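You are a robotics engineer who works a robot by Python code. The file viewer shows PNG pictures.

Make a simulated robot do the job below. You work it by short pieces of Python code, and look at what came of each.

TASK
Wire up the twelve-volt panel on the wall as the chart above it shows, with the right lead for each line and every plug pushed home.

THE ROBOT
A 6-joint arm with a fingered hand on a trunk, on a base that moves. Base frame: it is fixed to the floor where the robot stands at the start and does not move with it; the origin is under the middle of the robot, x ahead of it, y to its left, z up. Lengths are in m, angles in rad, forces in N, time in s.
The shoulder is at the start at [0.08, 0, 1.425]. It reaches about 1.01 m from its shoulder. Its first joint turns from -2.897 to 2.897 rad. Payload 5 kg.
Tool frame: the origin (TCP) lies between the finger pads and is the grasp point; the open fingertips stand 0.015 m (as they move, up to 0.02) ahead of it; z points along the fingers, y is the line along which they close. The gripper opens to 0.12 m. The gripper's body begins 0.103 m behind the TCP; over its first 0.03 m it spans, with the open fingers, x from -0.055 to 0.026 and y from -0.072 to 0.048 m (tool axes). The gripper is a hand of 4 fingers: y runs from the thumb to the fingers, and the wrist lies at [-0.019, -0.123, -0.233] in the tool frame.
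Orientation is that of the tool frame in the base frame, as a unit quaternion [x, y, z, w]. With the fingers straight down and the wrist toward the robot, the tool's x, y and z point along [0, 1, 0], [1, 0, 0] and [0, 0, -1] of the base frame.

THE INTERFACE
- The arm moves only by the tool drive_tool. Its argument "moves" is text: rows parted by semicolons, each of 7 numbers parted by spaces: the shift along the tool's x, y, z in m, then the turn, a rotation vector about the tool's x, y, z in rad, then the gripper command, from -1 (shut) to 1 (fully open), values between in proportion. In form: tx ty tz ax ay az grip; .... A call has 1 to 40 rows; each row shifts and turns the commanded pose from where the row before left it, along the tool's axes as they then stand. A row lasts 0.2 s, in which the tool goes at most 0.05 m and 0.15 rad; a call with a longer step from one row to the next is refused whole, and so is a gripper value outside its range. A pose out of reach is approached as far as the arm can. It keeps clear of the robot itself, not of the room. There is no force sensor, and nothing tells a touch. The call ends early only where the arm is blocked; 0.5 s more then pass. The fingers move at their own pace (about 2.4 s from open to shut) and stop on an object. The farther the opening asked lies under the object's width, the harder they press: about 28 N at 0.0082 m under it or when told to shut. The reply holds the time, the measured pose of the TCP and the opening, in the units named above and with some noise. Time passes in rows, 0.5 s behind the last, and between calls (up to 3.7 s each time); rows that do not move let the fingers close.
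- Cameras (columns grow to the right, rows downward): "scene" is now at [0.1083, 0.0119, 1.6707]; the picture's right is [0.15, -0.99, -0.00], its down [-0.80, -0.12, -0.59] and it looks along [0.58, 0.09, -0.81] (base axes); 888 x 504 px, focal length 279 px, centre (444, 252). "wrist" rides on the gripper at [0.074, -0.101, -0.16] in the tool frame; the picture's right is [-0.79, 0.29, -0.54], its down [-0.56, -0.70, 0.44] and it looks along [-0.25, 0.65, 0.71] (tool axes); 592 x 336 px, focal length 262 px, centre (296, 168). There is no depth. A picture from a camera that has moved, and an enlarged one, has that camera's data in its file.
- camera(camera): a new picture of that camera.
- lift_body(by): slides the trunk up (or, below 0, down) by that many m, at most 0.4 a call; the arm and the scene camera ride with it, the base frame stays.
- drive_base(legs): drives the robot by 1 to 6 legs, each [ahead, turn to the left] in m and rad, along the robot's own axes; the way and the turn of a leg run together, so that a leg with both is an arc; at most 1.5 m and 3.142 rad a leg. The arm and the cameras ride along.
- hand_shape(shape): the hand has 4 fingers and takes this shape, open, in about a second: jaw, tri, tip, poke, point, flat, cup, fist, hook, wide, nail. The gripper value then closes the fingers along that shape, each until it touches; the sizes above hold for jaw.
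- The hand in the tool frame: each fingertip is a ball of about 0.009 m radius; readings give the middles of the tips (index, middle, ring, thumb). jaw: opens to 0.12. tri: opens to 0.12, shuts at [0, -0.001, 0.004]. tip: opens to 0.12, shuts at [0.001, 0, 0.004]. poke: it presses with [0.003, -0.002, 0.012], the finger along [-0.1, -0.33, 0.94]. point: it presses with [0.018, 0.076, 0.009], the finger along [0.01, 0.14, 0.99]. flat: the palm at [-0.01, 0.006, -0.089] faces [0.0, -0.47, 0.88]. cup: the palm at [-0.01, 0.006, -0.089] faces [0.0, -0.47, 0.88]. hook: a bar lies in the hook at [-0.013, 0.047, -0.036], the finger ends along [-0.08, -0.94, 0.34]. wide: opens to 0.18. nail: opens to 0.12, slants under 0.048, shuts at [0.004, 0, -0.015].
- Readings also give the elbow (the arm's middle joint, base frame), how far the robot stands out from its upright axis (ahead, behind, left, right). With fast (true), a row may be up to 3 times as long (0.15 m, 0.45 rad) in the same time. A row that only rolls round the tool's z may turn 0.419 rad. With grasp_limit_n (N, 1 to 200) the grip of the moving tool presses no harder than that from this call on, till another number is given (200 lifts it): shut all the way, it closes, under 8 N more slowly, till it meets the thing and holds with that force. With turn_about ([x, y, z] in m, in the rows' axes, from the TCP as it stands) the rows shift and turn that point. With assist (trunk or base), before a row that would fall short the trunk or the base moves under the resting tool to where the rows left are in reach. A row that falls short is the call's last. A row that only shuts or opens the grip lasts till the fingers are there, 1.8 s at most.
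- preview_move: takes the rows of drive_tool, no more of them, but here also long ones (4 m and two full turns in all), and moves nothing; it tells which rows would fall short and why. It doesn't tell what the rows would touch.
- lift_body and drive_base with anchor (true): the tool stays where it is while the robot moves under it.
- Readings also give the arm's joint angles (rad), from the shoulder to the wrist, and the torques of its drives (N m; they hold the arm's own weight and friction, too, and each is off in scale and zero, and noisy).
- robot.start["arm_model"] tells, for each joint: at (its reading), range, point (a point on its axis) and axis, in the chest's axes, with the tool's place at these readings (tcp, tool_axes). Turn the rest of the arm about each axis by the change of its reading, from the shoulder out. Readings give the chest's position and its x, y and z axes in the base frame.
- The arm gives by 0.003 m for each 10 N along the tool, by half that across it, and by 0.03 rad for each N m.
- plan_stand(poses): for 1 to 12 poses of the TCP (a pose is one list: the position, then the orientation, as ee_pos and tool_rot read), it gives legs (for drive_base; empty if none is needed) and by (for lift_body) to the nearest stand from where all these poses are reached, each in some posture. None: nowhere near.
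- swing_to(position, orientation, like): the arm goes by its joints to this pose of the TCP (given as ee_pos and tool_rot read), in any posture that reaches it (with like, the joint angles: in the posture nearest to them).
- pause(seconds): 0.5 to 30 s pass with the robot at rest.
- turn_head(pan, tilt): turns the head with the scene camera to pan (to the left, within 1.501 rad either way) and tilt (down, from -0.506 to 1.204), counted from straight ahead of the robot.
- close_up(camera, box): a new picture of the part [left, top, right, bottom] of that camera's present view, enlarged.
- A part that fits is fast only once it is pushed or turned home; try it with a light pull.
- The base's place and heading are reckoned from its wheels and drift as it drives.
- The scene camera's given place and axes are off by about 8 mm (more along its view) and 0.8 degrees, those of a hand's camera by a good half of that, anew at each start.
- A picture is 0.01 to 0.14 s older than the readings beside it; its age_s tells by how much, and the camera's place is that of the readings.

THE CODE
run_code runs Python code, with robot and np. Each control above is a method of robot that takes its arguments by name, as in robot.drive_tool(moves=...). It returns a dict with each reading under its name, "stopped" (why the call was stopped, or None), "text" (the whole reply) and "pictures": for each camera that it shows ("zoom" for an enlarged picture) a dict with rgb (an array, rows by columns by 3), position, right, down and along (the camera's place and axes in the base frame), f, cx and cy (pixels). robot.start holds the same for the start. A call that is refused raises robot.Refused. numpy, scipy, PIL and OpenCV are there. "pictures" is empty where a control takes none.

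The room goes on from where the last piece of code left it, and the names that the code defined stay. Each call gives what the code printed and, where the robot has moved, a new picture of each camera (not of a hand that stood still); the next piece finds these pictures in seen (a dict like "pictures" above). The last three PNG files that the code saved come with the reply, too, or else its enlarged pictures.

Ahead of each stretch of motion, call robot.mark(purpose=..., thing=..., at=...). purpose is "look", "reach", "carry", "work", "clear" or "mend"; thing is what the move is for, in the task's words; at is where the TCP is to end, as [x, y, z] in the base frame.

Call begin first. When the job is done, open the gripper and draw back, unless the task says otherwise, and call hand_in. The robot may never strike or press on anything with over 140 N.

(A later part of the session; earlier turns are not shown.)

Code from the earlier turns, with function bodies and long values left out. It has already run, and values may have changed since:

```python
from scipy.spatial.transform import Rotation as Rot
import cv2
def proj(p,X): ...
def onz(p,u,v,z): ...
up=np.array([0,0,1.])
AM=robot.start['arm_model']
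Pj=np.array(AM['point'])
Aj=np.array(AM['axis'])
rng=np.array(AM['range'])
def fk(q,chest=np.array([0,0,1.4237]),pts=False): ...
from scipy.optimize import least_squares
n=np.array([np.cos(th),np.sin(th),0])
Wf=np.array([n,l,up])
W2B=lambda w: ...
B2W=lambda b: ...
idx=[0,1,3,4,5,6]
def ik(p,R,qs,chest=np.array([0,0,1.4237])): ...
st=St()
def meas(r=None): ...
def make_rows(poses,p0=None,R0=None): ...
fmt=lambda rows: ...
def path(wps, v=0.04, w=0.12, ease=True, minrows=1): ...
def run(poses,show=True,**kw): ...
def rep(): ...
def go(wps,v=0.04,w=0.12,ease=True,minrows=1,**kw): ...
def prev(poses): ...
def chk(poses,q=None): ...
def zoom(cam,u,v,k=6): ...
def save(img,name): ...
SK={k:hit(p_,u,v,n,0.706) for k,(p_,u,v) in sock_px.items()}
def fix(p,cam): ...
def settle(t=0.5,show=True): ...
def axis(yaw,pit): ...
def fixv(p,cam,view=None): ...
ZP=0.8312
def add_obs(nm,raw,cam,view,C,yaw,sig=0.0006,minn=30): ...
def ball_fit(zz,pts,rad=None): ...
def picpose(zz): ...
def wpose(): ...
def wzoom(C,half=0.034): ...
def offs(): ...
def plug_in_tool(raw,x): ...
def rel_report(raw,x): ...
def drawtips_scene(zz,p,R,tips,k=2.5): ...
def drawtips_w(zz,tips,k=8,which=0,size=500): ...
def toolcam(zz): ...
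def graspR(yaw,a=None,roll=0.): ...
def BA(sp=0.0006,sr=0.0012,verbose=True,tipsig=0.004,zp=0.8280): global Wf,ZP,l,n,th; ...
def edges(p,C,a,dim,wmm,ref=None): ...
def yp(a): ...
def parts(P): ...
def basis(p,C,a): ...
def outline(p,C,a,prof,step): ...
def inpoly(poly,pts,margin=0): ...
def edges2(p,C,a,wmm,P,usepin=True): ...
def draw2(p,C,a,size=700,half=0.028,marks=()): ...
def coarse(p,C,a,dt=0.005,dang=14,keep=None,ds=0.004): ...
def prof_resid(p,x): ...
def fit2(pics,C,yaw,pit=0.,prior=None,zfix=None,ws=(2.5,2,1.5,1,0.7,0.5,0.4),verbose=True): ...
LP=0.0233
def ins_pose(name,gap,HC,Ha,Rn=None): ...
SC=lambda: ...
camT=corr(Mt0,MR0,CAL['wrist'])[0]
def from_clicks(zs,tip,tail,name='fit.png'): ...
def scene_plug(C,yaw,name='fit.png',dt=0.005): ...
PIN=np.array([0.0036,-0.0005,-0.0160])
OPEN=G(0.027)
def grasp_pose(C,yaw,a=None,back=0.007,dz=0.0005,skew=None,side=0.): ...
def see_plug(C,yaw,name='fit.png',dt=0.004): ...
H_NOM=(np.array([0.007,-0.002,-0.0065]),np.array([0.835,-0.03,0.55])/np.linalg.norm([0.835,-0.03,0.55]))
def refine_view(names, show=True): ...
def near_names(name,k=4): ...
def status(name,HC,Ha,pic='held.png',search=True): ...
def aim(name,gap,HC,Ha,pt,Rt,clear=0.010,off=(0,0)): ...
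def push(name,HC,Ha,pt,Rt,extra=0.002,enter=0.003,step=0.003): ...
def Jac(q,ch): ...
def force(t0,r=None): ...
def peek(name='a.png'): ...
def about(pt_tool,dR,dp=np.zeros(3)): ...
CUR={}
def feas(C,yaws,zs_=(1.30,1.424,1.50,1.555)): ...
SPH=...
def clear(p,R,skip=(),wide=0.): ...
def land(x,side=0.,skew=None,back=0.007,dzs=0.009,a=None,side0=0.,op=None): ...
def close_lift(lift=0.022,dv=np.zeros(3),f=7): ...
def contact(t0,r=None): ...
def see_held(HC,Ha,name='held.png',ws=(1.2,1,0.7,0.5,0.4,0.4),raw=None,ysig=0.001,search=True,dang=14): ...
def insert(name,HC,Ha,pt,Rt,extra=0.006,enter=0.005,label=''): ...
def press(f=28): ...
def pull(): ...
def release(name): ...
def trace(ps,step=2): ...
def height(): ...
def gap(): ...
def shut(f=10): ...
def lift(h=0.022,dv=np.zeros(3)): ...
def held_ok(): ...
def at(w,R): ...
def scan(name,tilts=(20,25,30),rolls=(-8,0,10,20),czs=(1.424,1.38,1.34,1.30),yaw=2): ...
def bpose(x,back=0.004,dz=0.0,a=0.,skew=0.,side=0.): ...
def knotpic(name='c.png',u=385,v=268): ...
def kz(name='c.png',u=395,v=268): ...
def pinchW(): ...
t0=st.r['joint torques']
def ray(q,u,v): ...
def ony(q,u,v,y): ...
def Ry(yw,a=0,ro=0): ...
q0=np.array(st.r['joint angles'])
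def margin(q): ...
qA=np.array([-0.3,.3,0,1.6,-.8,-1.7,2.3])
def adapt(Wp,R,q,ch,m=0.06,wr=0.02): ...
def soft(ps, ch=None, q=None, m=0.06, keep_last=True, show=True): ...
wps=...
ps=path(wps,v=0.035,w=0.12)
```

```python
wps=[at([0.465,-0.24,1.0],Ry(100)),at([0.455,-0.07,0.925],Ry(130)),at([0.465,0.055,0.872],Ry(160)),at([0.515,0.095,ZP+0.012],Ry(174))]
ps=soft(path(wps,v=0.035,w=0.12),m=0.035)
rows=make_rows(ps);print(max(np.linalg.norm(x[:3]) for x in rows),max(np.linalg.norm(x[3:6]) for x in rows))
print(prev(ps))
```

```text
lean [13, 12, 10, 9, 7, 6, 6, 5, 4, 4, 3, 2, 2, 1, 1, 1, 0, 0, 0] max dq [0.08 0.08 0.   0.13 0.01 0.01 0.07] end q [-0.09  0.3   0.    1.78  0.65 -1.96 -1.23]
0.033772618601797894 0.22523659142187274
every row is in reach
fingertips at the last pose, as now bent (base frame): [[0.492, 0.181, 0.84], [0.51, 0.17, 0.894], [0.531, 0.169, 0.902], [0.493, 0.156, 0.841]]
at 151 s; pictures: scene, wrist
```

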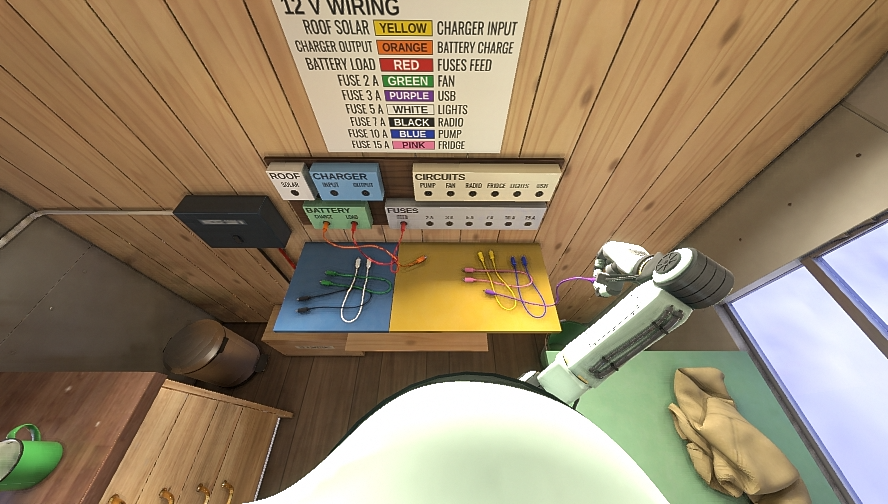

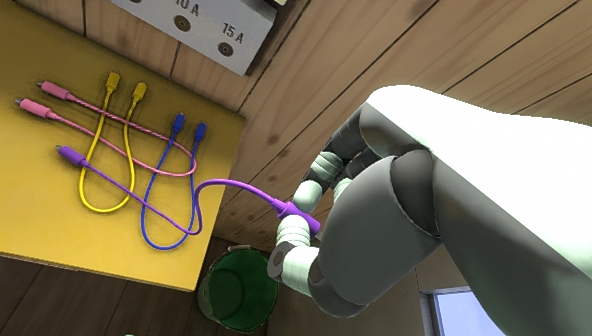

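```python
q=np.array(st.r['joint angles']);ch=np.array(st.r['chest position'])
pp,RR=fk(q,ch);print(B2W(pp-st.p),np.degrees(Rot.from_matrix(RR@st.R.T).magnitude()))
print(adapt(pinchW(),st.R,q,ch,0.035)[1:])
ps0=path(wps,v=0.035,w=0.12)
print(np.round(Wf@st.R,3),np.round(Wf@ps0[0][1],3),B2W(ps0[0][0]+ps0[0][1]@PIN))
print(chk(ps0).round(2))
```

```text
[ 0.0181  0.0013 -0.1068] 4.267879778325838
(array([ 0.8608,  0.3905,  0.    ,  2.4069,  0.4964, -1.9721, -0.2887]), np.float64(13.95041604313204), np.float64(0.00024127743270450236))
[[ 0.225  0.974  0.   ]
 [ 0.974 -0.225  0.   ]
 [ 0.     0.    -1.   ]] [[ 0.193  0.981  0.   ]
 [ 0.981 -0.193  0.   ]
 [ 0.     0.    -1.   ]] [ 0.4538 -0.3555  1.0906]
[[ 0.81  0.41  0.    2.3   0.46 -2.01 -0.33  0.05]
 [ 0.79  0.38  0.    2.3   0.47 -2.01 -0.37  0.04]
 [ 0.75  0.34  0.    2.3   0.49 -2.01 -0.42  0.04]
 [ 0.72  0.3   0.    2.31  0.51 -2.01 -0.47  0.03]
 [ 0.68  0.26  0.    2.31  0.52 -2.01 -0.52  0.02]
 [ 0.64  0.23  0.    2.31  0.54 -2.01 -0.57  0.02]
 [ 0.6   0.19  0.    2.31  0.56 -2.01 -0.62  0.02]
 [ 0.55  0.15  0.    2.32  0.57 -2.01 -0.67  0.01]
 [ 0.49  0.12  0.    2.32  0.58 -2.01 -0.71  0.01]
 [ 0.43  0.1   0.    2.32  0.59 -2.01 -0.75  0.01]
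 [ 0.37  0.08  0.    2.3   0.6  -2.01 -0.79  0.  ]
 [ 0.3   0.08  0.    2.28  0.61 -2.01 -0.83  0.  ]
 [ 0.23  0.08  0.    2.25  0.62 -2.   -0.88  0.  ]
 [ 0.16  0.08  0.    2.2   0.63 -2.   -0.93  0.  ]
 [ 0.08  0.1   0.    2.15  0.63 -1.99 -0.98  0.  ]
 [ 0.02  0.13  0.    2.09  0.64 -1.99 -1.04  0.  ]
 [-0.04  0.19  0.    1.98  0.65 -1.98 -1.12  0.  ]
 [-0.08  0.26  0.    1.85  0.65 -1.96 -1.19  0.  ]
 [-0.09  0.3   0.    1.78  0.65 -1.96 -1.23  0.  ]]
at 151 s; pictures: none, as the robot has not moved
```

```python
import types,dis,builtins
G_=globals();used={}
def names(co):
    s={i.argval for i in dis.get_instructions(co) if i.opname=='LOAD_GLOBAL'}
    for c in co.co_consts:
        if isinstance(c,types.CodeType): s|=names(c)
    return s
for k,v in list(G_.items()):
    if isinstance(v,types.FunctionType) and v.__globals__ is G_:
        for nm in names(v.__code__):
            if nm in G_ and not callable(G_[nm]) and not isinstance(G_[nm],types.ModuleType): used.setdefault(nm,[]).append(k)
for k,v in used.items(): print(k,v[:6])
```

```text
AM ['fk']
q0 ['fk']
Pj ['fk']
Aj ['fk']
Wf ['W2B', 'B2W', 'rep']
idx ['ik', 'Jac', 'force', 'contact', 'margin', 'adapt']
rng ['ik', 'margin', 'adapt']
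up ['graspR', 'find_sock', 'BA', 'axis', 'grasp_pose', 'rel_report']
l ['graspR', 'find_sock', 'BA', 'axis', 'aim', 'contact']
n ['graspR', 'BA', 'axis', 'ins_pose', 'status', 'aim']
A0 ['graspR']
st ['meas', 'make_rows', 'path', 'run', 'rep', 'chk']
robot ['run', 'prev', 'zoom', 'obs_socks', 'settle', 'wpose']
SK ['obs_socks', 'vis', 'BA', 'resid', 'ins_pose', 'refine_view']
OBS ['obs_socks', 'BA', 'resid', 'add_obs']
MR0 ['wcam', 'BA', 'picpose', 'drawtips_w', 'toolcam', 'refine_view']
Mt0 ['wcam', 'BA', 'picpose', 'drawtips_w', 'toolcam', 'refine_view']
CAL ['fix', 'BA', 'resid', 'fixv', 'drawtips_w', 'toolcam']
UP ['BA', 'aim']
TIPOBS ['BA']
EXTRA ['BA', 'resid']
th ['BA']
NAMES ['BA', 'near_names']
ZP ['BA', 'see_plug', 'scene_plug', 'from_clicks', 'land', 'height']
DIM ['fitplug', 'drawplug']
LOG ['wpose']
SKEW ['grasp_pose']
PIN ['grasp_pose', 'see_held', 'push', 'feas', 'land', 'contact']
LP ['ins_pose', 'see_held', 'status', 'aim', 'push', 'insert']
camT ['see_held', 'refine_view', 'aim', 'feas', 'trace', 'scan']
ANG ['outline']
PROF ['fit2', 'draw2', 'coarse', 'prof_resid']
DIA ['refine_view']
DONE ['near_names']
Ha ['peek', 'f']
HC ['peek', 'scan', 'f']
SPH ['clear']
CUR ['clear']
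OPEN ['release', 'land']
t0 ['insert', 'press', 'pull']
at 151 s; pictures: none, as the robot has not moved
```

```python
QREF=np.array(AM['at'])
def fk(q,chest=np.array([0,0,1.4237]),pts=False):
    R=np.eye(3);t=np.zeros(3);out=[]
    for i in range(7):
        out.append(R@Pj[i]+t+chest)
        if i==2: continue
        Ri=Rot.from_rotvec(Aj[i]/np.linalg.norm(Aj[i])*(q[i]-QREF[i])).as_matrix()
        t=t+R@(Pj[i]-Ri@Pj[i]);R=R@Ri
    p=R@np.array(AM['tcp'])+t+chest;Rt=R@np.array(AM['tool_axes']).T
    return (p,Rt,np.array(out)) if pts else (p,Rt)
q0=QREF.copy()
qn=np.array(st.r['joint angles']);ch=np.array(st.r['chest position'])
pp,RR=fk(qn,ch);print(B2W(pp-st.p),np.degrees(Rot.from_matrix(RR@st.R.T).magnitude()))
def yawrange(Wp,a,cz=1.424,ro=0,y0=77):
    out=[]
    for sg in (-1,1):
        q=qn.copy();last=None
        for yw in range(y0,y0+sg*200,sg*6):
            R=Ry(yw,a,ro);q2,e=ik(W2B(np.array(Wp))-R@PIN,R,q,np.array([0,0,cz]))
            if e>1e-3: break
            q=q2;last=yw
        out.append(last)
    return out
for cz in (1.424,1.53):
    for Wp in ([0.50,0.0,ZP],[0.55,-0.34,ZP],[0.52,0.12,ZP],[0.62,0.05,ZP],[0.55,0.35,ZP]):
        print(cz,np.round(Wp,2),'upright',yawrange(Wp,0,cz),'tilt30',yawrange(Wp,30,cz))
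for cz in (1.424,1.555):
  ch_=np.array([0,0,cz])
  for Wp in ([0.50,-0.15,1.30],[0.50,0.0,1.32],[0.50,0.12,1.32],[0.58,0.0,1.32],[0.46,0.0,1.12]):
    print(cz,Wp,'lean needed',[(yw,a,round(adapt(Wp,Ry(yw,a),qn if yw>50 else qA,ch_)[2])) for yw,a in ((77,0),(110,0),(0,35),(0,60),(45,35),(45,60),(90,35),(90,60))])
```

```text
[ 0.0006 -0.0012  0.0013] 0.2062676214329218
1.424 [0.5  0.   0.83] upright [-7, 203] tilt30 [-37, 179]
1.424 [ 0.55 -0.34  0.83] upright [-73, 167] tilt30 [-85, 101]
1.424 [0.52 0.12 0.83] upright [-1, 227] tilt30 [-31, 209]
1.424 [0.62 0.05 0.83] upright [-55, 227] tilt30 [-49, 155]
1.424 [0.55 0.35 0.83] upright [11, 227] tilt30 [-7, 167]
1.53 [0.5  0.   0.83] upright [-73, 263] tilt30 [-43, 167]
1.53 [ 0.55 -0.34  0.83] upright [-37, 125] tilt30 [-55, 77]
1.53 [0.52 0.12 0.83] upright [-55, 245] tilt30 [-25, 161]
1.53 [0.62 0.05 0.83] upright [-7, 179] tilt30 [-25, 125]
1.53 [0.55 0.35 0.83] upright [47, 191] tilt30 [23, 143]
1.424 [0.5, -0.15, 1.3] lean needed [(77, 0, 35), (110, 0, 28), (0, 35, 22), (0, 60, 26), (45, 35, 52), (45, 60, 10), (90, 35, 16), (90, 60, 3)]
1.424 [0.5, 0.0, 1.32] lean needed [(77, 0, 48), (110, 0, 34), (0, 35, 19), (0, 60, 13), (45, 35, 43), (45, 60, 54), (90, 35, 17), (90, 60, 0)]
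1.424 [0.5, 0.12, 1.32] lean needed [(77, 0, 54), (110, 0, 37), (0, 35, 21), (0, 60, 1), (45, 35, 29), (45, 60, 36), (90, 35, 19), (90, 60, 2)]
1.424 [0.58, 0.0, 1.32] lean needed [(77, 0, 36), (110, 0, 28), (0, 35, 16), (0, 60, 0), (45, 35, 27), (45, 60, 35), (90, 35, 12), (90, 60, 0)]
1.424 [0.46, 0.0, 1.12] lean needed [(77, 0, 34), (110, 0, 18), (0, 35, 8), (0, 60, 0), (45, 35, 35), (45, 60, 14), (90, 35, 0), (90, 60, 0)]
1.555 [0.5, -0.15, 1.3] lean needed [(77, 0, 17), (110, 0, 16), (0, 35, 9), (0, 60, 13), (45, 35, 40), (45, 60, 0), (90, 35, 8), (90, 60, 0)]
1.555 [0.5, 0.0, 1.32] lean needed [(77, 0, 36), (110, 0, 22), (0, 35, 12), (0, 60, 4), (45, 35, 35), (45, 60, 22), (90, 35, 6), (90, 60, 0)]
1.555 [0.5, 0.12, 1.32] lean needed [(77, 0, 40), (110, 0, 23), (0, 35, 17), (0, 60, 0), (45, 35, 19), (45, 60, 23), (90, 35, 4), (90, 60, 0)]
1.555 [0.58, 0.0, 1.32] lean needed [(77, 0, 14), (110, 0, 13), (0, 35, 7), (0, 60, 0), (45, 35, 0), (45, 60, 0), (90, 35, 1), (90, 60, 0)]
1.555 [0.46, 0.0, 1.12] lean needed [(77, 0, 0), (110, 0, 0), (0, 35, 0), (0, 60, 0), (45, 35, 0), (45, 60, 0), (90, 35, 0), (90, 60, 0)]
at 151 s; pictures: none, as the robot has not moved
```

```python
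wps=[at([0.465,-0.25,1.0],Ry(103)),at([0.452,-0.10,0.925],Ry(138)),at([0.46,0.02,0.872],Ry(170)),at([0.505,0.062,ZP+0.013],Ry(188))]
ps=soft(path(wps,v=0.035,w=0.12),m=0.035)
rows=make_rows(ps);mx=(max(np.linalg.norm(x[:3]) for x in rows),max(np.linalg.norm(x[3:6]) for x in rows));print(mx)
assert mx[0]<0.05 and mx[1]<0.15
robot.mark(purpose='carry',thing='purple plug, to lay it down pointing at the wall',at=ps[-1][0].round(3).tolist())
run(ps,grasp_limit_n=13)
print(st.r['fingertips']);height()
z1=zoom('scene',470,295,4);save(z1['rgb'],'a.png')
```

```text
lean [0, 0, 0, 0, 0, 0, 0, 0, 0, 0, 0, 0, 0, 0, 0, 0, 0, 0, 0, 0] max dq [0.07 0.06 0.   0.1  0.03 0.03 0.07] end q [-0.06  0.22  0.    1.53  0.66 -1.85 -1.65]
(np.float64(0.032514321863340474), np.float64(0.10918553363001897))
t 155.3 W [0.5098 0.0639 0.8264] err mm [1.3 0.9 1.3] rot err [0.004  0.004  0.0037] open 0.0044 q [-0.06  0.23  0.    1.52  0.66 -1.86 -1.65] chestz 1.4241
[[0.0045, 0.0092, -0.0146], [-0.012, -0.0031, -0.0682], [-0.033, -0.005, -0.0766], [0.0041, -0.0149, -0.0166]]
pinch height over plug axis 13.9 [-2.71, 17.21, -1.36, 10.95, 1.1, -0.44, -0.27]
at 155 s; pictures: scene, wrist, a.png
```

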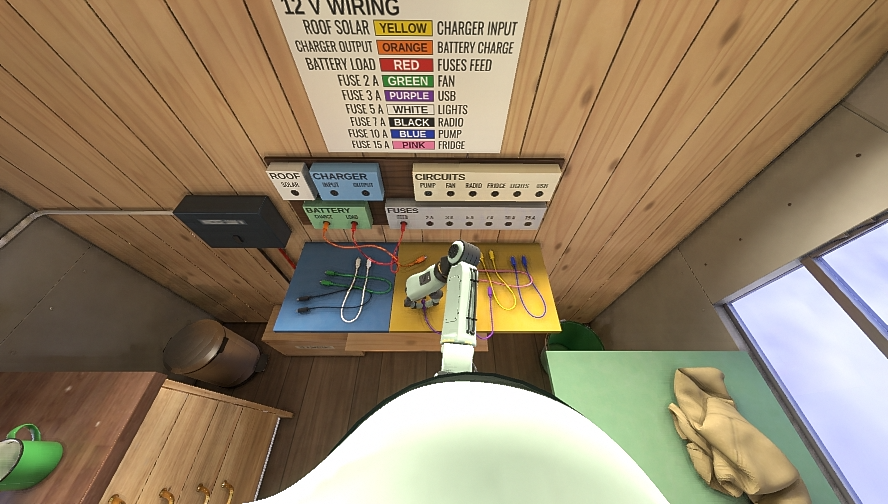

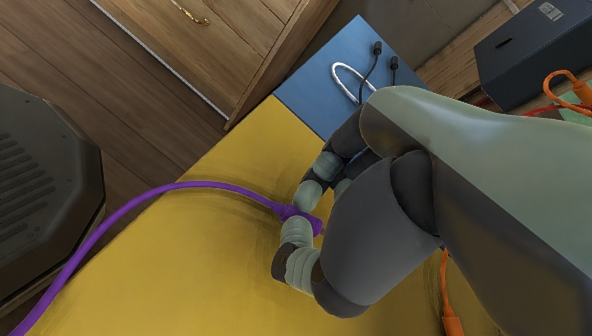

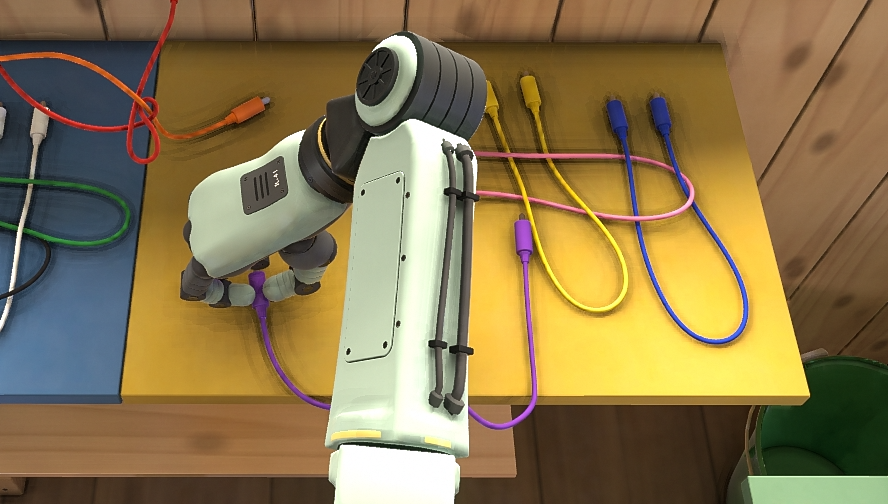

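```python
go([(st.p-up*0.007,st.R,-1)],v=0.005,ease=False,show=False)
xo0=np.r_[W2B(np.array([0.675,0.02,ZP])),np.radians(-63)]
robot.mark(purpose='clear',thing='purple plug laid on the table',at=(st.p+up*0.05).round(3).tolist())
run([(st.p,st.R,OPEN)],show=False)
print(st.r['fingertips'])
z1=zoom('scene',*proj(SC(),xo0[:3]),6);save(z1['rgb'],'a.png')
raw=zoom('wrist',296,212,4);save(raw['rgb'],'b.png')
```

```text
[[0.0035, 0.0229, -0.014], [-0.0119, -0.0035, -0.0563], [-0.033, -0.0075, -0.0662], [0.0021, -0.0242, -0.0159]]
at 158 s; pictures: scene, wrist, a.png, b.png
```

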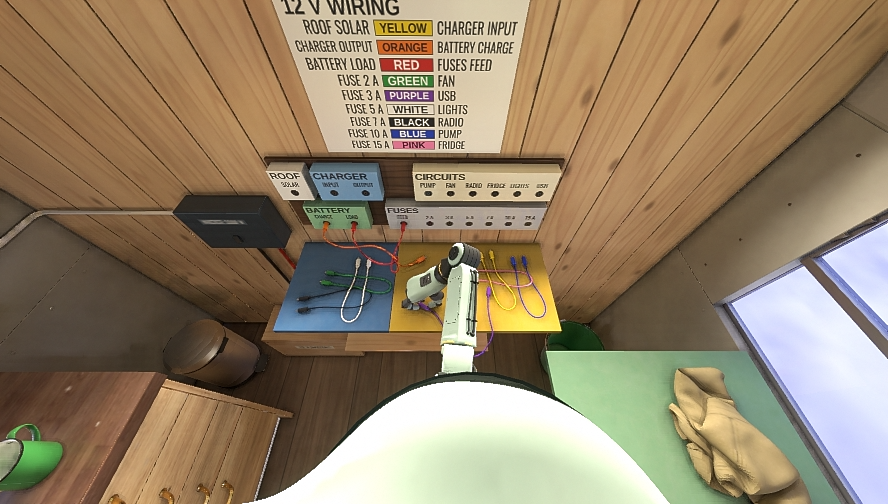

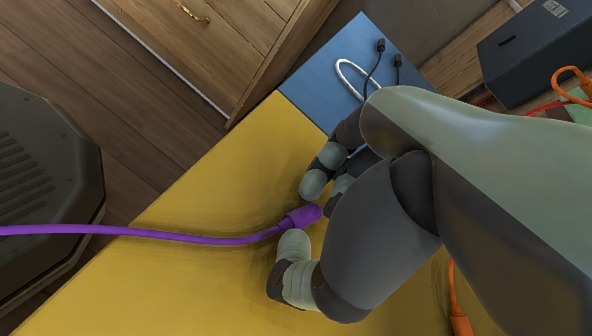

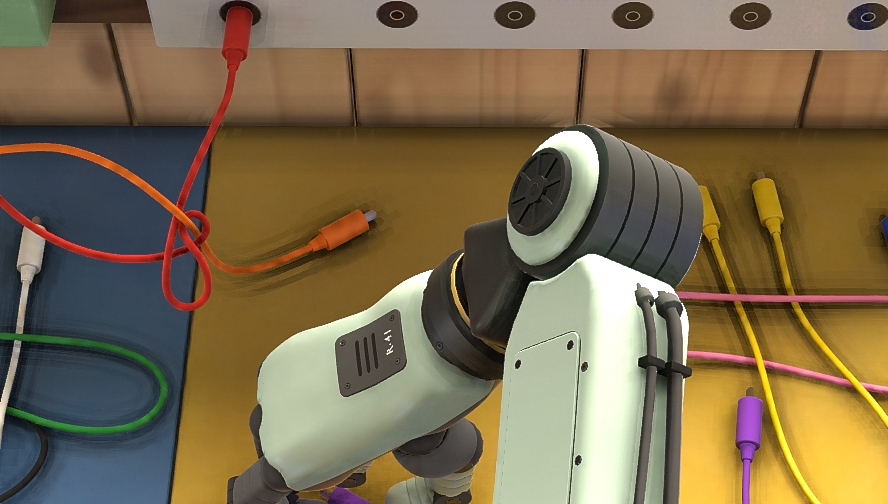

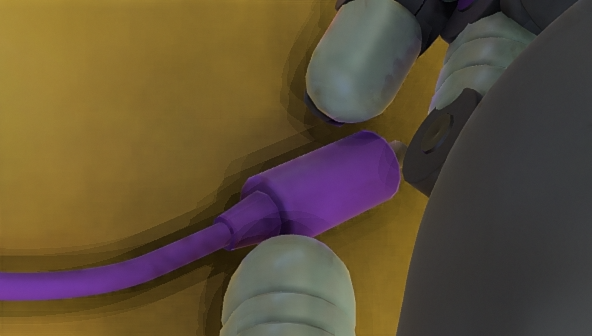

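```python
xo=from_clicks(z1,(374,214),(312,246),'fit.png');print(B2W(xo[:3]),np.degrees(xo[3]))
zz=zoom('scene',*proj(SC(),W2B(np.array([0.63,0.12,0.86]))),6);im=zz['rgb'][150:350,340:560];save(cv2.resize(im,None,fx=4,fy=4,interpolation=cv2.INTER_CUBIC),'a.png')
pb,Rb=bpose(xo,dz=0.002);print(B2W(pb),'cam',B2W(pb+Rb@camT),ik(pb,Rb,np.array(st.r['joint angles'])))
print(SPH)
for k,v in CUR.items(): print(k,B2W(v[:3]).round(3),np.degrees(v[3]).round())
```

```text
W [0.6902 0.0807 0.8281] yaw -55.8 pit -0.0 n [(54, 14)] med 0.19 sd [0.3 0.3 0. ] [1.1 0.1] dr -0.03
[0.6902 0.0807 0.8281] -55.815330255688195
[0.6904 0.0813 0.8141] cam [0.569  0.0845 0.9731] (array([-0.1675,  0.3576,  0.    ,  1.3004,  0.3749, -1.1246, -0.651 ]), np.float64(1.586854547015396e-13))
{'idx': ([0.004, 0.0225, -0.0155], 8.7), 'idxm': ([0.004, 0.031, -0.021], 9), 'idxD': ([0.004, 0.04, -0.027], 9.5), 'thb': ([0.0025, -0.0235, -0.016], 10.7), 'thbm': ([0.003, -0.036, -0.023], 11), 'thbI': ([0.003, -0.052, -0.033], 12), 'midD': ([-0.012, 0.001, -0.041], 9.5), 'midm': ([-0.012, 0.017, -0.039], 9.5), 'midP': ([-0.013, 0.033, -0.036], 9.5), 'rngD': ([-0.034, -0.003, -0.049], 9.5), 'rngm': ([-0.035, 0.012, -0.045], 9.5), 'rngP': ([-0.035, 0.027, -0.041], 9.5)}
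orange1 [0.681 0.104 0.828] -91.0
purple1 [0.563 0.003 0.828] -103.0
purple2 [0.545 0.125 0.828] -126.0
white1 [0.676 0.307 0.828] 2.0
white2 [0.676 0.267 0.828] 1.0
green1 [0.632 0.393 0.828] 79.0
green2 [0.592 0.401 0.828] 79.0
black1 [0.533 0.459 0.828] 100.0
black2 [0.493 0.451 0.828] 101.0
pink1 [ 0.646 -0.091  0.828] 88.0
pink2 [ 0.607 -0.089  0.828] 87.0
yellow1 [ 0.707 -0.139  0.828] 6.0
yellow2 [ 0.712 -0.178  0.828] 6.0
blue1 [ 0.685 -0.255  0.828] 5.0
blue2 [ 0.688 -0.294  0.828] 2.0
at 158 s; pictures: fit.png, a.png
```

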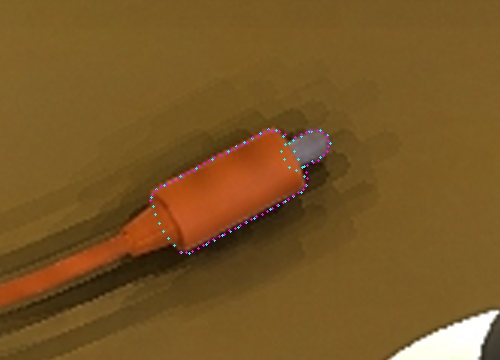

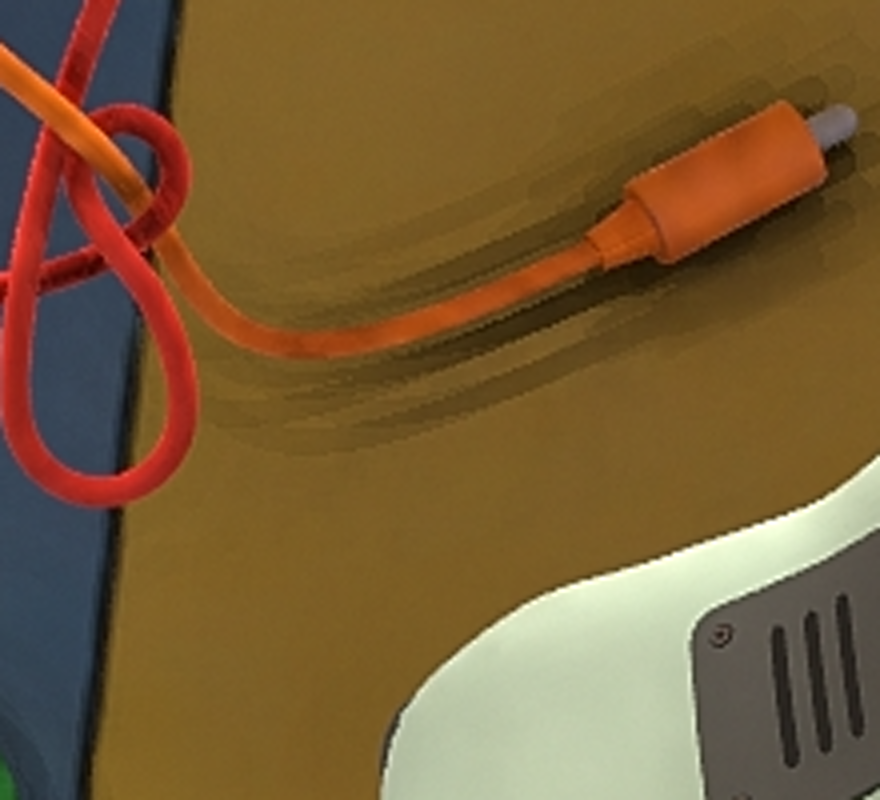

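```python
q_=fix(raw,'wrist');A_=onz(q_,405,150,ZP);B_=onz(q_,232,232,ZP);d_=B2W(A_-B_)
xp,_=see_plug((A_+B_)/2,np.arctan2(d_[1],d_[0]),'fit.png');CUR['purple1']=xp;CUR['orange1']=xo
def hover(x,dz=0.035,skew=None,a=None,side=0.,back=0.007,op=None):
    p,R=grasp_pose(x[:3],x[3],a=a,back=back,dz=dz,skew=skew,side=side);return (p,R,OPEN if op is None else op)
A30=np.radians(31)
w0=pinchW();h=hover(xp,0.03,a=A30)
yw1=np.degrees(xp[3])+10
def atg(w,R,g=None): return (W2B(np.array(w,float))-R@PIN,R,st.g if g is None else g)
wps=[atg(w0+[0,0,0.03],Ry(185)),atg(w0+[0,0,0.06],Ry((185+yw1)/2,15)),h]
ps=path(wps,v=0.02,w=0.135);trace(ps,4)
```

```text
W [0.505  0.0629 0.8281] yaw 59.4 pit -0.0 n [(75, 5)] med 0.11 sd [0.1 0.2 0. ] [0.3 0.1] dr -0.08
ik err max 0.0000 q min [-0.11 -0.29  0.    1.54  0.26 -1.88 -1.63] q max [ 0.03  0.21  0.    2.01  0.7  -0.93  0.43]
  pinch [0.505 0.062 0.843] cam [ 0.451 -0.044  0.986] wrist [ 0.54 -0.06  1.06]
  pinch [0.505 0.062 0.88 ] cam [ 0.428 -0.025  1.025] wrist [ 0.52 -0.07  1.09]
  pinch [0.505 0.062 0.893] cam [0.411 0.008 1.044] wrist [ 0.47 -0.08  1.1 ]
  pinch [0.504 0.061 0.891] cam [0.403 0.038 1.046] wrist [ 0.42 -0.07  1.09]
  pinch [0.503 0.058 0.874] cam [0.4   0.063 1.029] wrist [ 0.36 -0.05  1.05]
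  pinch [0.501 0.057 0.858] cam [0.404 0.076 1.015] wrist [ 0.34 -0.02  1.03]
at 158 s; pictures: fit.png
```

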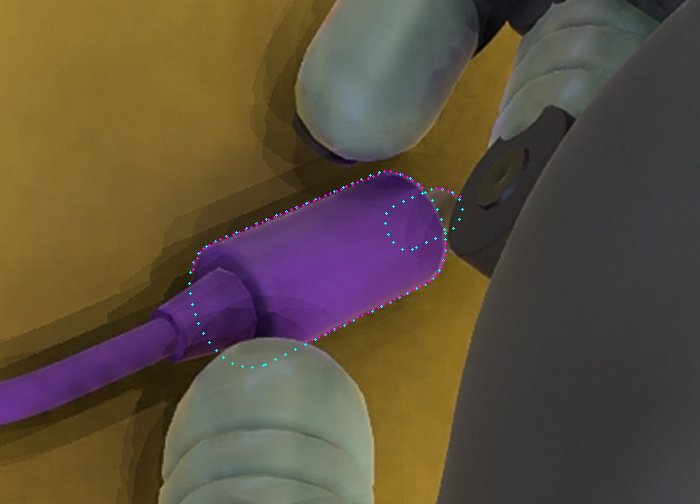

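```python
robot.mark(purpose='reach',thing='purple plug for 3 A',at=grasp_pose(xp[:3],xp[3],a=A30)[0].round(3).tolist())
run(ps)
xp,raw=see_plug(xp[:3],xp[3],'fit.png');rel_report(raw,xp);height()
```

```text
t 162.0 W [0.5031 0.0615 0.8444] err mm [-0.6 -0.   1.9] rot err [ 0.0015 -0.001   0.0033] open 0.0268 q [-0.11 -0.29  0.    2.    0.26 -0.93  0.42] chestz 1.4241
W [0.5069 0.066  0.8281] yaw 58.9 pit -0.0 n [(70, 23)] med 0.19 sd [0.1 0.1 0. ] [0.4 0.1] dr -0.05
tip 0 fwd/left/up mm [ -4.  -21.9  28.7]
tip 3 fwd/left/up mm [-14.5  24.   29.8]
pinch height over plug axis 30.4 [-2.86, 6.36, -1.59, 12.81, 0.28, 1.43, -0.26]
at 162 s; pictures: scene, wrist, fit.png
```

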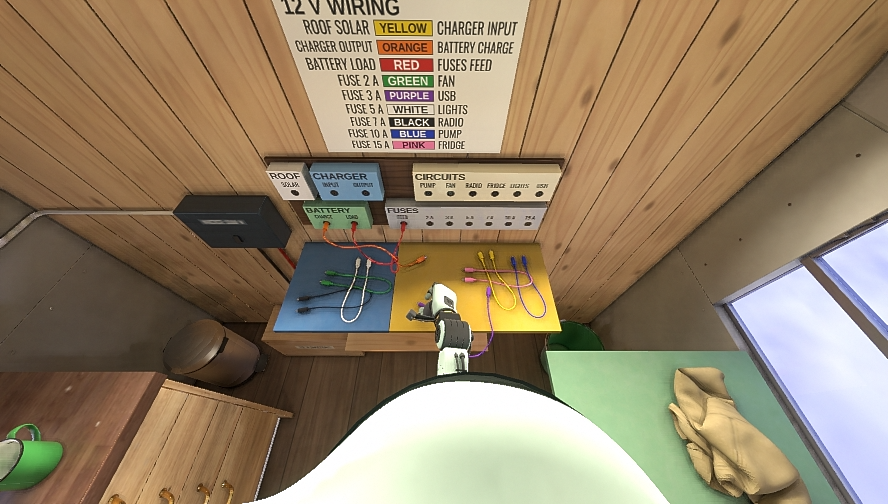

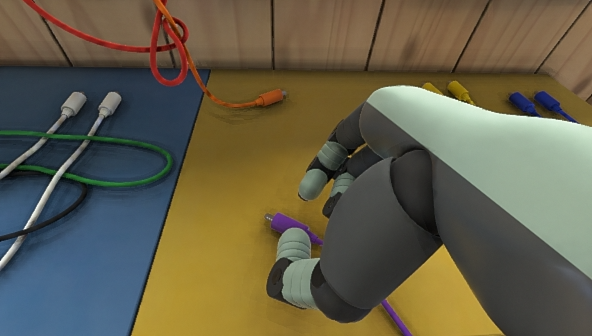

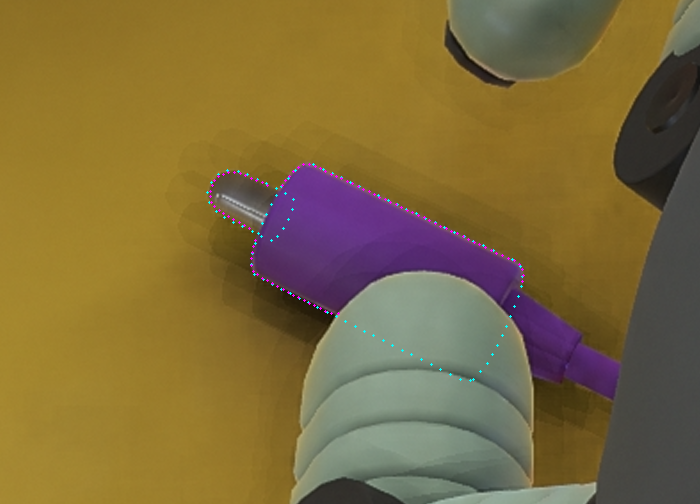

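```python
land(xp,a=A30,back=0.006)
h_=height()
if h_<6.5 and shut():
    robot.mark(purpose='carry',thing='purple plug to 3 A',at=ins_pose('3A' if '3A' in SK else '3 A',0.01,*H_NOM)[0].round(3).tolist())
    lift()
    HC,Ha=see_held(*H_NOM,'held.png')
print(list(SK))
```

```text
t 163.0 W [0.505  0.0646 0.8165] err mm [-1.1 -0.9  3.5] rot err [ 0.0052 -0.0043  0.0041] open 0.027 q [-0.12 -0.29  0.    1.92  0.26 -0.84  0.43] chestz 1.4242
pinch height over plug axis 2.1 [-3.52, 6.32, -1.24, 11.09, 0.07, 1.02, -0.43]
pinch height over plug axis 2.1 [-3.52, 6.32, -1.24, 11.09, 0.07, 1.02, -0.43]
shut 0.8 s, tips apart 34.3
tips apart 28.4
t 166.0 W [0.5053 0.0659 0.8379] err mm [-0.8  0.3  1.4] rot err [0.0018 0.0004 0.0066] open 0.007 q [-0.13 -0.29  0.    1.99  0.24 -0.91  0.45] chestz 1.4241
[0.0064, 0.0112, -0.0133] [0.0029, -0.0172, -0.0169]
W [0.5008 0.0678 0.8491] yaw 68.4 pit -2.1 n [(53, 21)] med 0.24 sd [0.4 0.1 0.7] [0.9 1.3] dr -0.12
HC [ 7.1 -3.2 -9.5] tilt 33.2 skew 0.7 pin [26.6 -3.   3.2] ym -3.4 s -6.4 cam clear 31
['SOLAR', 'INPUT', 'OUTPUT', 'CHARGE', 'LOAD', 'FEED', 'PUMP', 'FAN', 'RADIO', 'FRIDGE', 'LIGHTS', 'USB', '2A', '3A', '5A', '7A', '10A', '15A']
at 166 s; pictures: scene, wrist, held.png
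```

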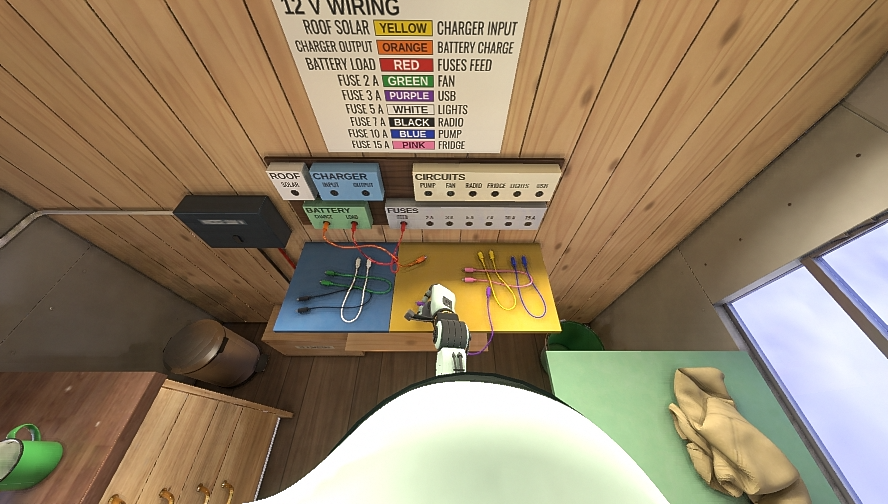

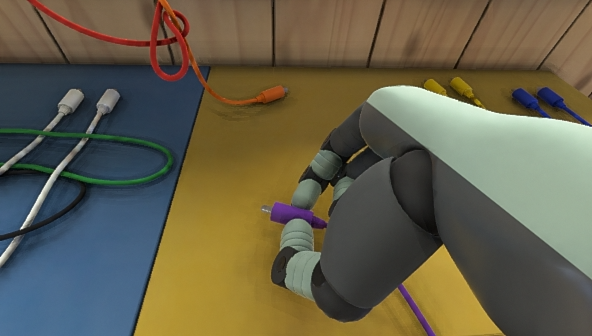

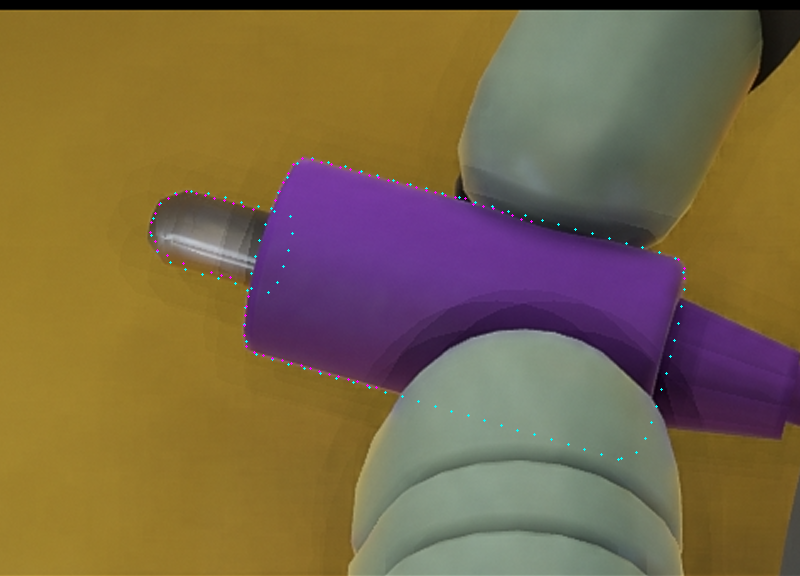

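```python
def rowsok(ps):
    rows=make_rows(ps);return max(np.linalg.norm(x[:3]) for x in rows)<0.0495 and max(np.linalg.norm(x[3:6]) for x in rows)<0.149
def carry(name,via,Rn=None,gap0=0.012,v=0.035,w=0.12,do=True,f=13,lead=0.03):
    p,R=ins_pose(name,gap0,HC,Ha,Rn)
    ps=soft(path(via+[(p-n*lead,R,-1),(p,R,-1)],v=v,w=w),m=0.04)
    assert rowsok(ps)
    if do:
        run(ps,grasp_limit_n=f);settle(0.5,False);print(st.r['fingertips'][0],st.r['fingertips'][3])
    return ps
carry('3A',[atg([0.55,0.025,0.925],Ry(38,32))])
HC,Ha,pt,Rt=status('3A',HC,Ha)
```

```text
lean [0, 0, 0, 0, 0, 0, 0, 0, 0, 0, 0, 0, 0] max dq [0.04 0.09 0.   0.1  0.14 0.09 0.19] end q [-0.39  0.29  0.    1.73 -0.75 -1.6   1.8 ]
t 166.7 W [0.5063 0.0653 0.8433] err mm [-181.8   88.2 -130.9] rot err [-0.0217  0.0283  1.1708] open 0.0056 q [-0.14 -0.29  0.    2.    0.21 -0.91  0.5 ] chestz 1.4241
[0.0046, 0.0112, -0.0148] [0.0024, -0.0169, -0.0175]
sockets [] shift [0. 0. 0.] vs cmd [-181.8   87.7 -130.9]
W [0.5039 0.0671 0.8546] yaw 66.8 pit -2.2 n [(51, 24)] med 0.22 sd [0.4 0.1 0.7] [0.8 1.2] dr -0.11
HC [ 6.9 -3.  -9. ] tilt 33.3 skew 1.0 pin [26.4 -2.6  3.8] ym -3.2 s -6.6 cam clear 32
PIN vs 3A fwd/left/up mm [-211.   108.2 -132.4] yaw 66.8 pitch -2.2
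at 167 s; pictures: scene, wrist, held.png
```

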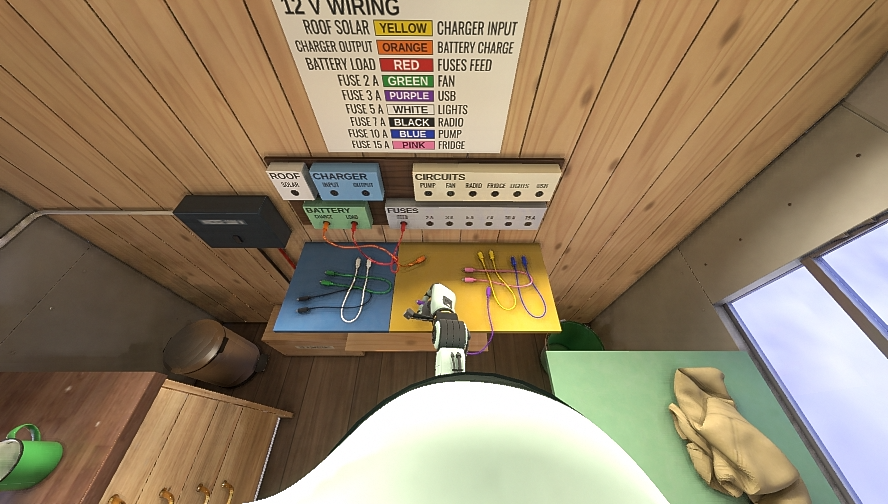

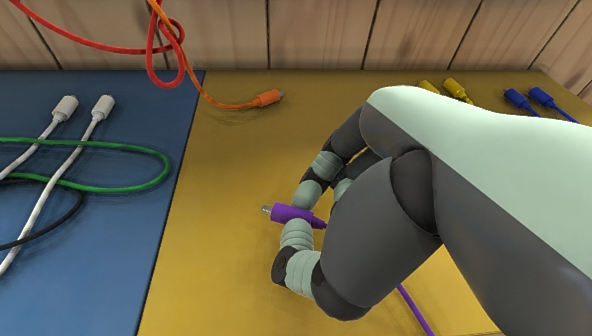

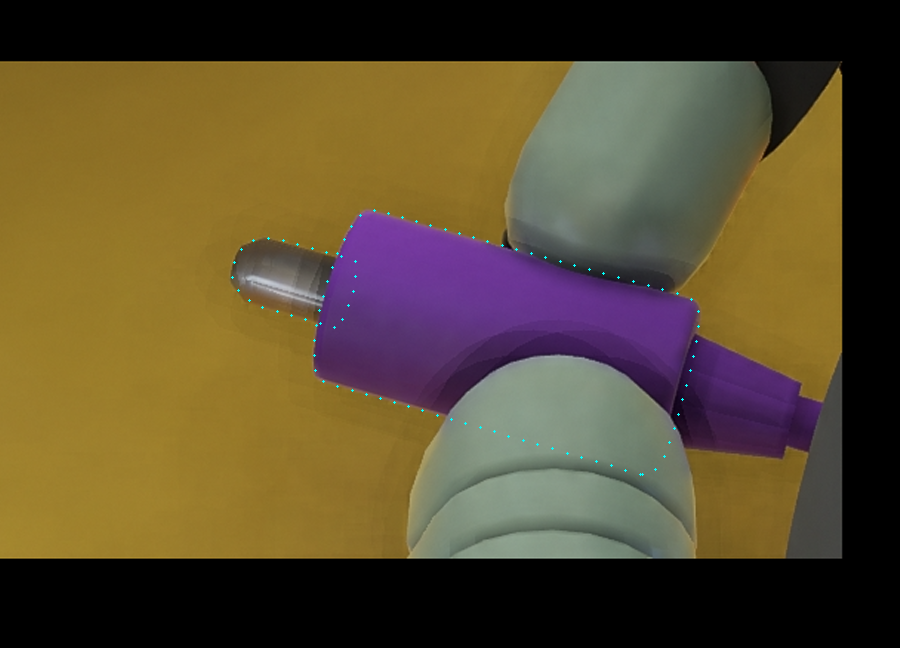

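```python
def resync():
    p,R=wpose();pm,Rm=meas();st.p,st.R=p,R;print('resync',B2W(p).round(4),B2W(pm).round(4))
resync()
ps=carry('3A',[atg([0.55,0.025,0.925],Ry(38,32))],do=False)
print(prev(ps));print(st.r['elbow'])
```

```text
resync [0.5063 0.0648 0.8433] [0.5063 0.0652 0.843 ]
lean [0, 0, 0, 0, 0, 0, 0, 0, 0, 0, 0, 0, 0] max dq [0.04 0.09 0.   0.1  0.13 0.09 0.18] end q [-0.39  0.29  0.    1.74 -0.75 -1.59  1.8 ]
would fall short: row 1, 2 (row 1: the arm would meet the robot's body; short by 0.007 m and 0.052 rad; another posture of the arm reaches the last pose; with assist the robot looks for a place from which the rows are in reach)
fingertips at the last pose, as now bent (base frame): [[0.683, 0.069, 0.987], [0.638, 0.076, 1.024], [0.615, 0.074, 1.018], [0.675, 0.096, 0.988]]
[0.0007, -0.0105, 1.0245]
at 167 s; pictures: scene, wrist
```

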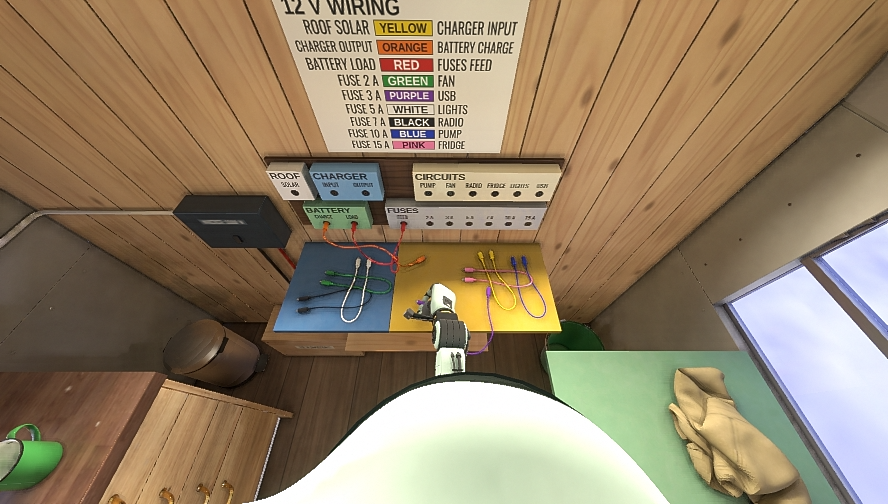

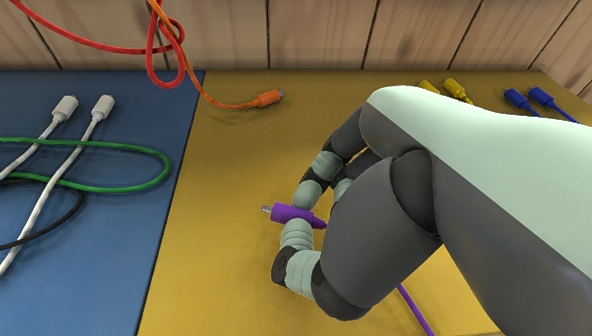

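```python
def adapt(Wp,R,q,ch,m=0.06,wr=0.02):
    p=W2B(np.array(Wp,float));lo=rng[idx,0]+m;hi=rng[idx,1]-m;lo[1]=-0.28
    def f(x):
        q_=np.zeros(7);q_[idx]=x;pp,RR=fk(q_,ch)
        return np.r_[pp+RR@PIN-p,wr*Rot.from_matrix(RR@R.T).as_rotvec()]
    s=least_squares(f,np.clip(np.array(q)[idx],lo+1e-3,hi-1e-3),bounds=(lo,hi),xtol=1e-7,ftol=1e-9,max_nfev=80)
    q_=np.zeros(7);q_[idx]=s.x;pp,RR=fk(q_,ch)
    return RR,q_,np.degrees(Rot.from_matrix(RR@R.T).magnitude()),np.linalg.norm(s.fun[:3])
def run(poses,show=True,**kw):
    for i in range(0,len(poses),40):
        ch=poses[i:i+40];mv=fmt(make_rows(ch))
        if len(ch)>3:
            tx=robot.preview_move(moves=mv)['text']
            if 'every row is in reach' not in tx: raise RuntimeError(tx)
        r=robot.drive_tool(moves=mv,**kw);st.r=r
        st.p,st.R,st.g=ch[-1]
        p,R=meas()
        if r['stopped'] or np.linalg.norm(p-st.p)>0.02:
            print('STOPPED',r['stopped']);print(r['text']);st.p,st.R=p,R;raise RuntimeError('short')
    if show: rep()
    return r
carry('3A',[atg([0.54,0.05,0.885],Ry(58,32)),atg([0.59,0.01,0.95],Ry(30,32))])
HC,Ha,pt,Rt=status('3A',HC,Ha)
```

```text
lean [0, 0, 0, 0, 0, 0, 0, 0, 0, 0, 0, 0, 0] max dq [0.04 0.07 0.   0.08 0.13 0.08 0.17] end q [-0.39  0.29  0.    1.74 -0.75 -1.59  1.8 ]
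t 170.2 W [ 0.6898 -0.0225  0.9726] err mm [ 1.9  0.2 -2.2] rot err [ 0.0014  0.0029 -0.    ] open 0.0055 q [-0.38  0.29  0.    1.72 -0.75 -1.59  1.8 ] chestz 1.4245
[0.0048, 0.0103, -0.0132] [0.0047, -0.0174, -0.0167]
sockets [('3A', np.float64(1.3)), ('2A', np.float64(0.7)), ('5A', np.float64(0.9)), ('7A', np.float64(1.4))] shift [ 0.2 -0.4 -1.8] vs cmd [ 0.6 -1.3 -2.6]
W [ 0.6895 -0.0202  0.9856] yaw 1.6 pit 2.7 n [(51, 25)] med 0.26 sd [0.2 0.4 0.7] [0.8 1.3] dr -0.16
HC [ 7.3 -3.5 -9.1] tilt 30.5 skew -0.6 pin [27.4 -3.7  2.7] ym -3.9 s -6.7 cam clear 21
PIN vs 3A fwd/left/up mm [-11.2  -0.1  -1.2] yaw 1.7 pitch 2.7
at 171 s; pictures: scene, wrist, held.png
```

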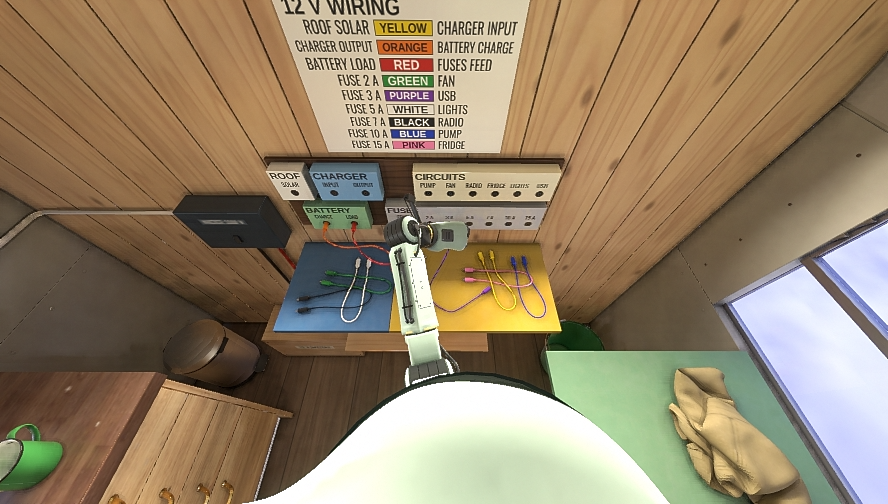

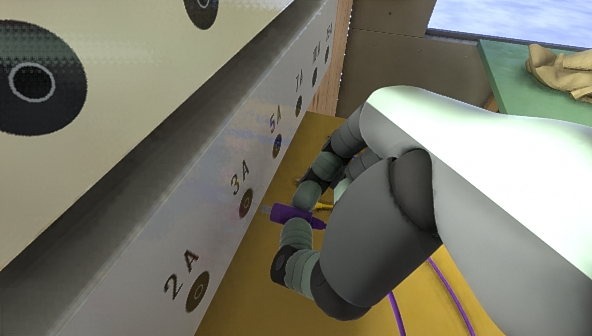

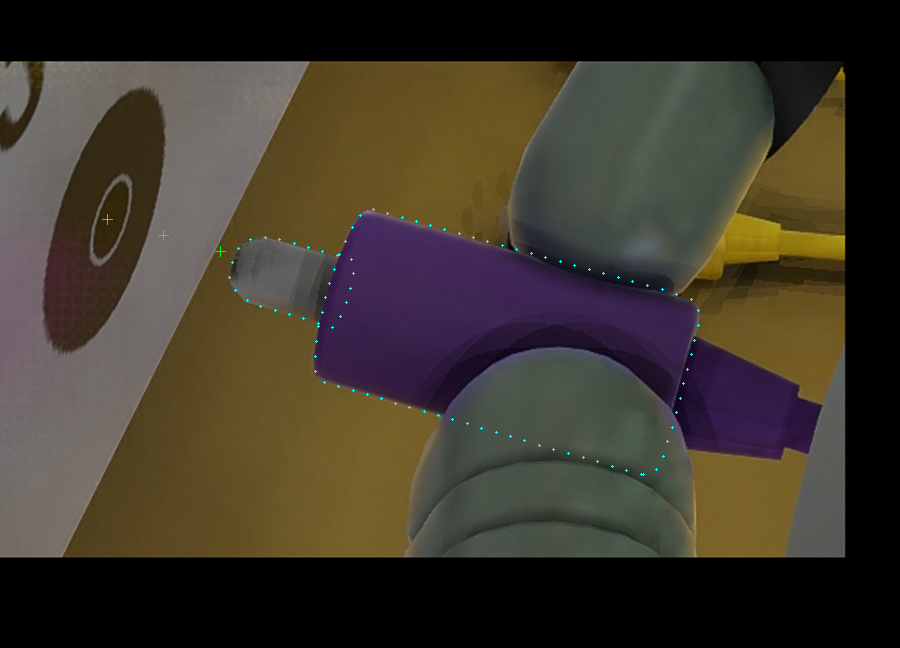

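```python
def line_up(name,gap_=0.003,clear_=0.010):
    global HC,Ha,pt,Rt,t0
    p,R=aim(name,gap_,HC,Ha,pt,Rt,clear=clear_);go([(p,R,-1)],v=0.004,w=0.04,ease=False,show=False);settle(0.5,False);t0=st.r['joint torques']
    HC,Ha,pt,Rt=status(name,HC,Ha,search=False)
    e=B2W(pt+Rt@(HC+Ha*LP)-SK[name]);return np.hypot(e[1],e[2])
e_=line_up('3A')
if e_<0.002:
    F=insert('3A',HC,Ha,pt,Rt,extra=0.009,label='purple')
    if F[0]<5: press()
```

```text
left over misalignment 0.0 deg
sockets [('3A', np.float64(1.3)), ('2A', np.float64(0.1)), ('5A', np.float64(-0.1)), ('7A', np.float64(-0.3))] shift [-1.4 -0.1 -0.6] vs cmd [ 0.2 -1.5 -2.9]
W [ 0.6989 -0.02    0.9861] yaw -0.4 pit -0.1 n [(51, 23)] med 0.28 sd [0.2 0.4 0.7] [0.8 1.3] dr -0.14
HC [ 7.2 -3.4 -8.9] tilt 30.7 skew -0.3 pin [27.2 -3.5  3. ] ym -3.9 s -6.7 cam clear 22
PIN vs 3A fwd/left/up mm [-3.4 -0.6 -0.7] yaw -0.4 pitch -0.1
entered [3.9 0.1 0.4] [-1.  -0.3 -3. ]
pressed [14.1  0.1  1.6] [-6.1 -1.3 -2.8] [0.0048, 0.0103, -0.0132] [0.0023, -0.0153, -0.0176]
at 175 s; pictures: scene, wrist, held.png, b.png, a.png
```

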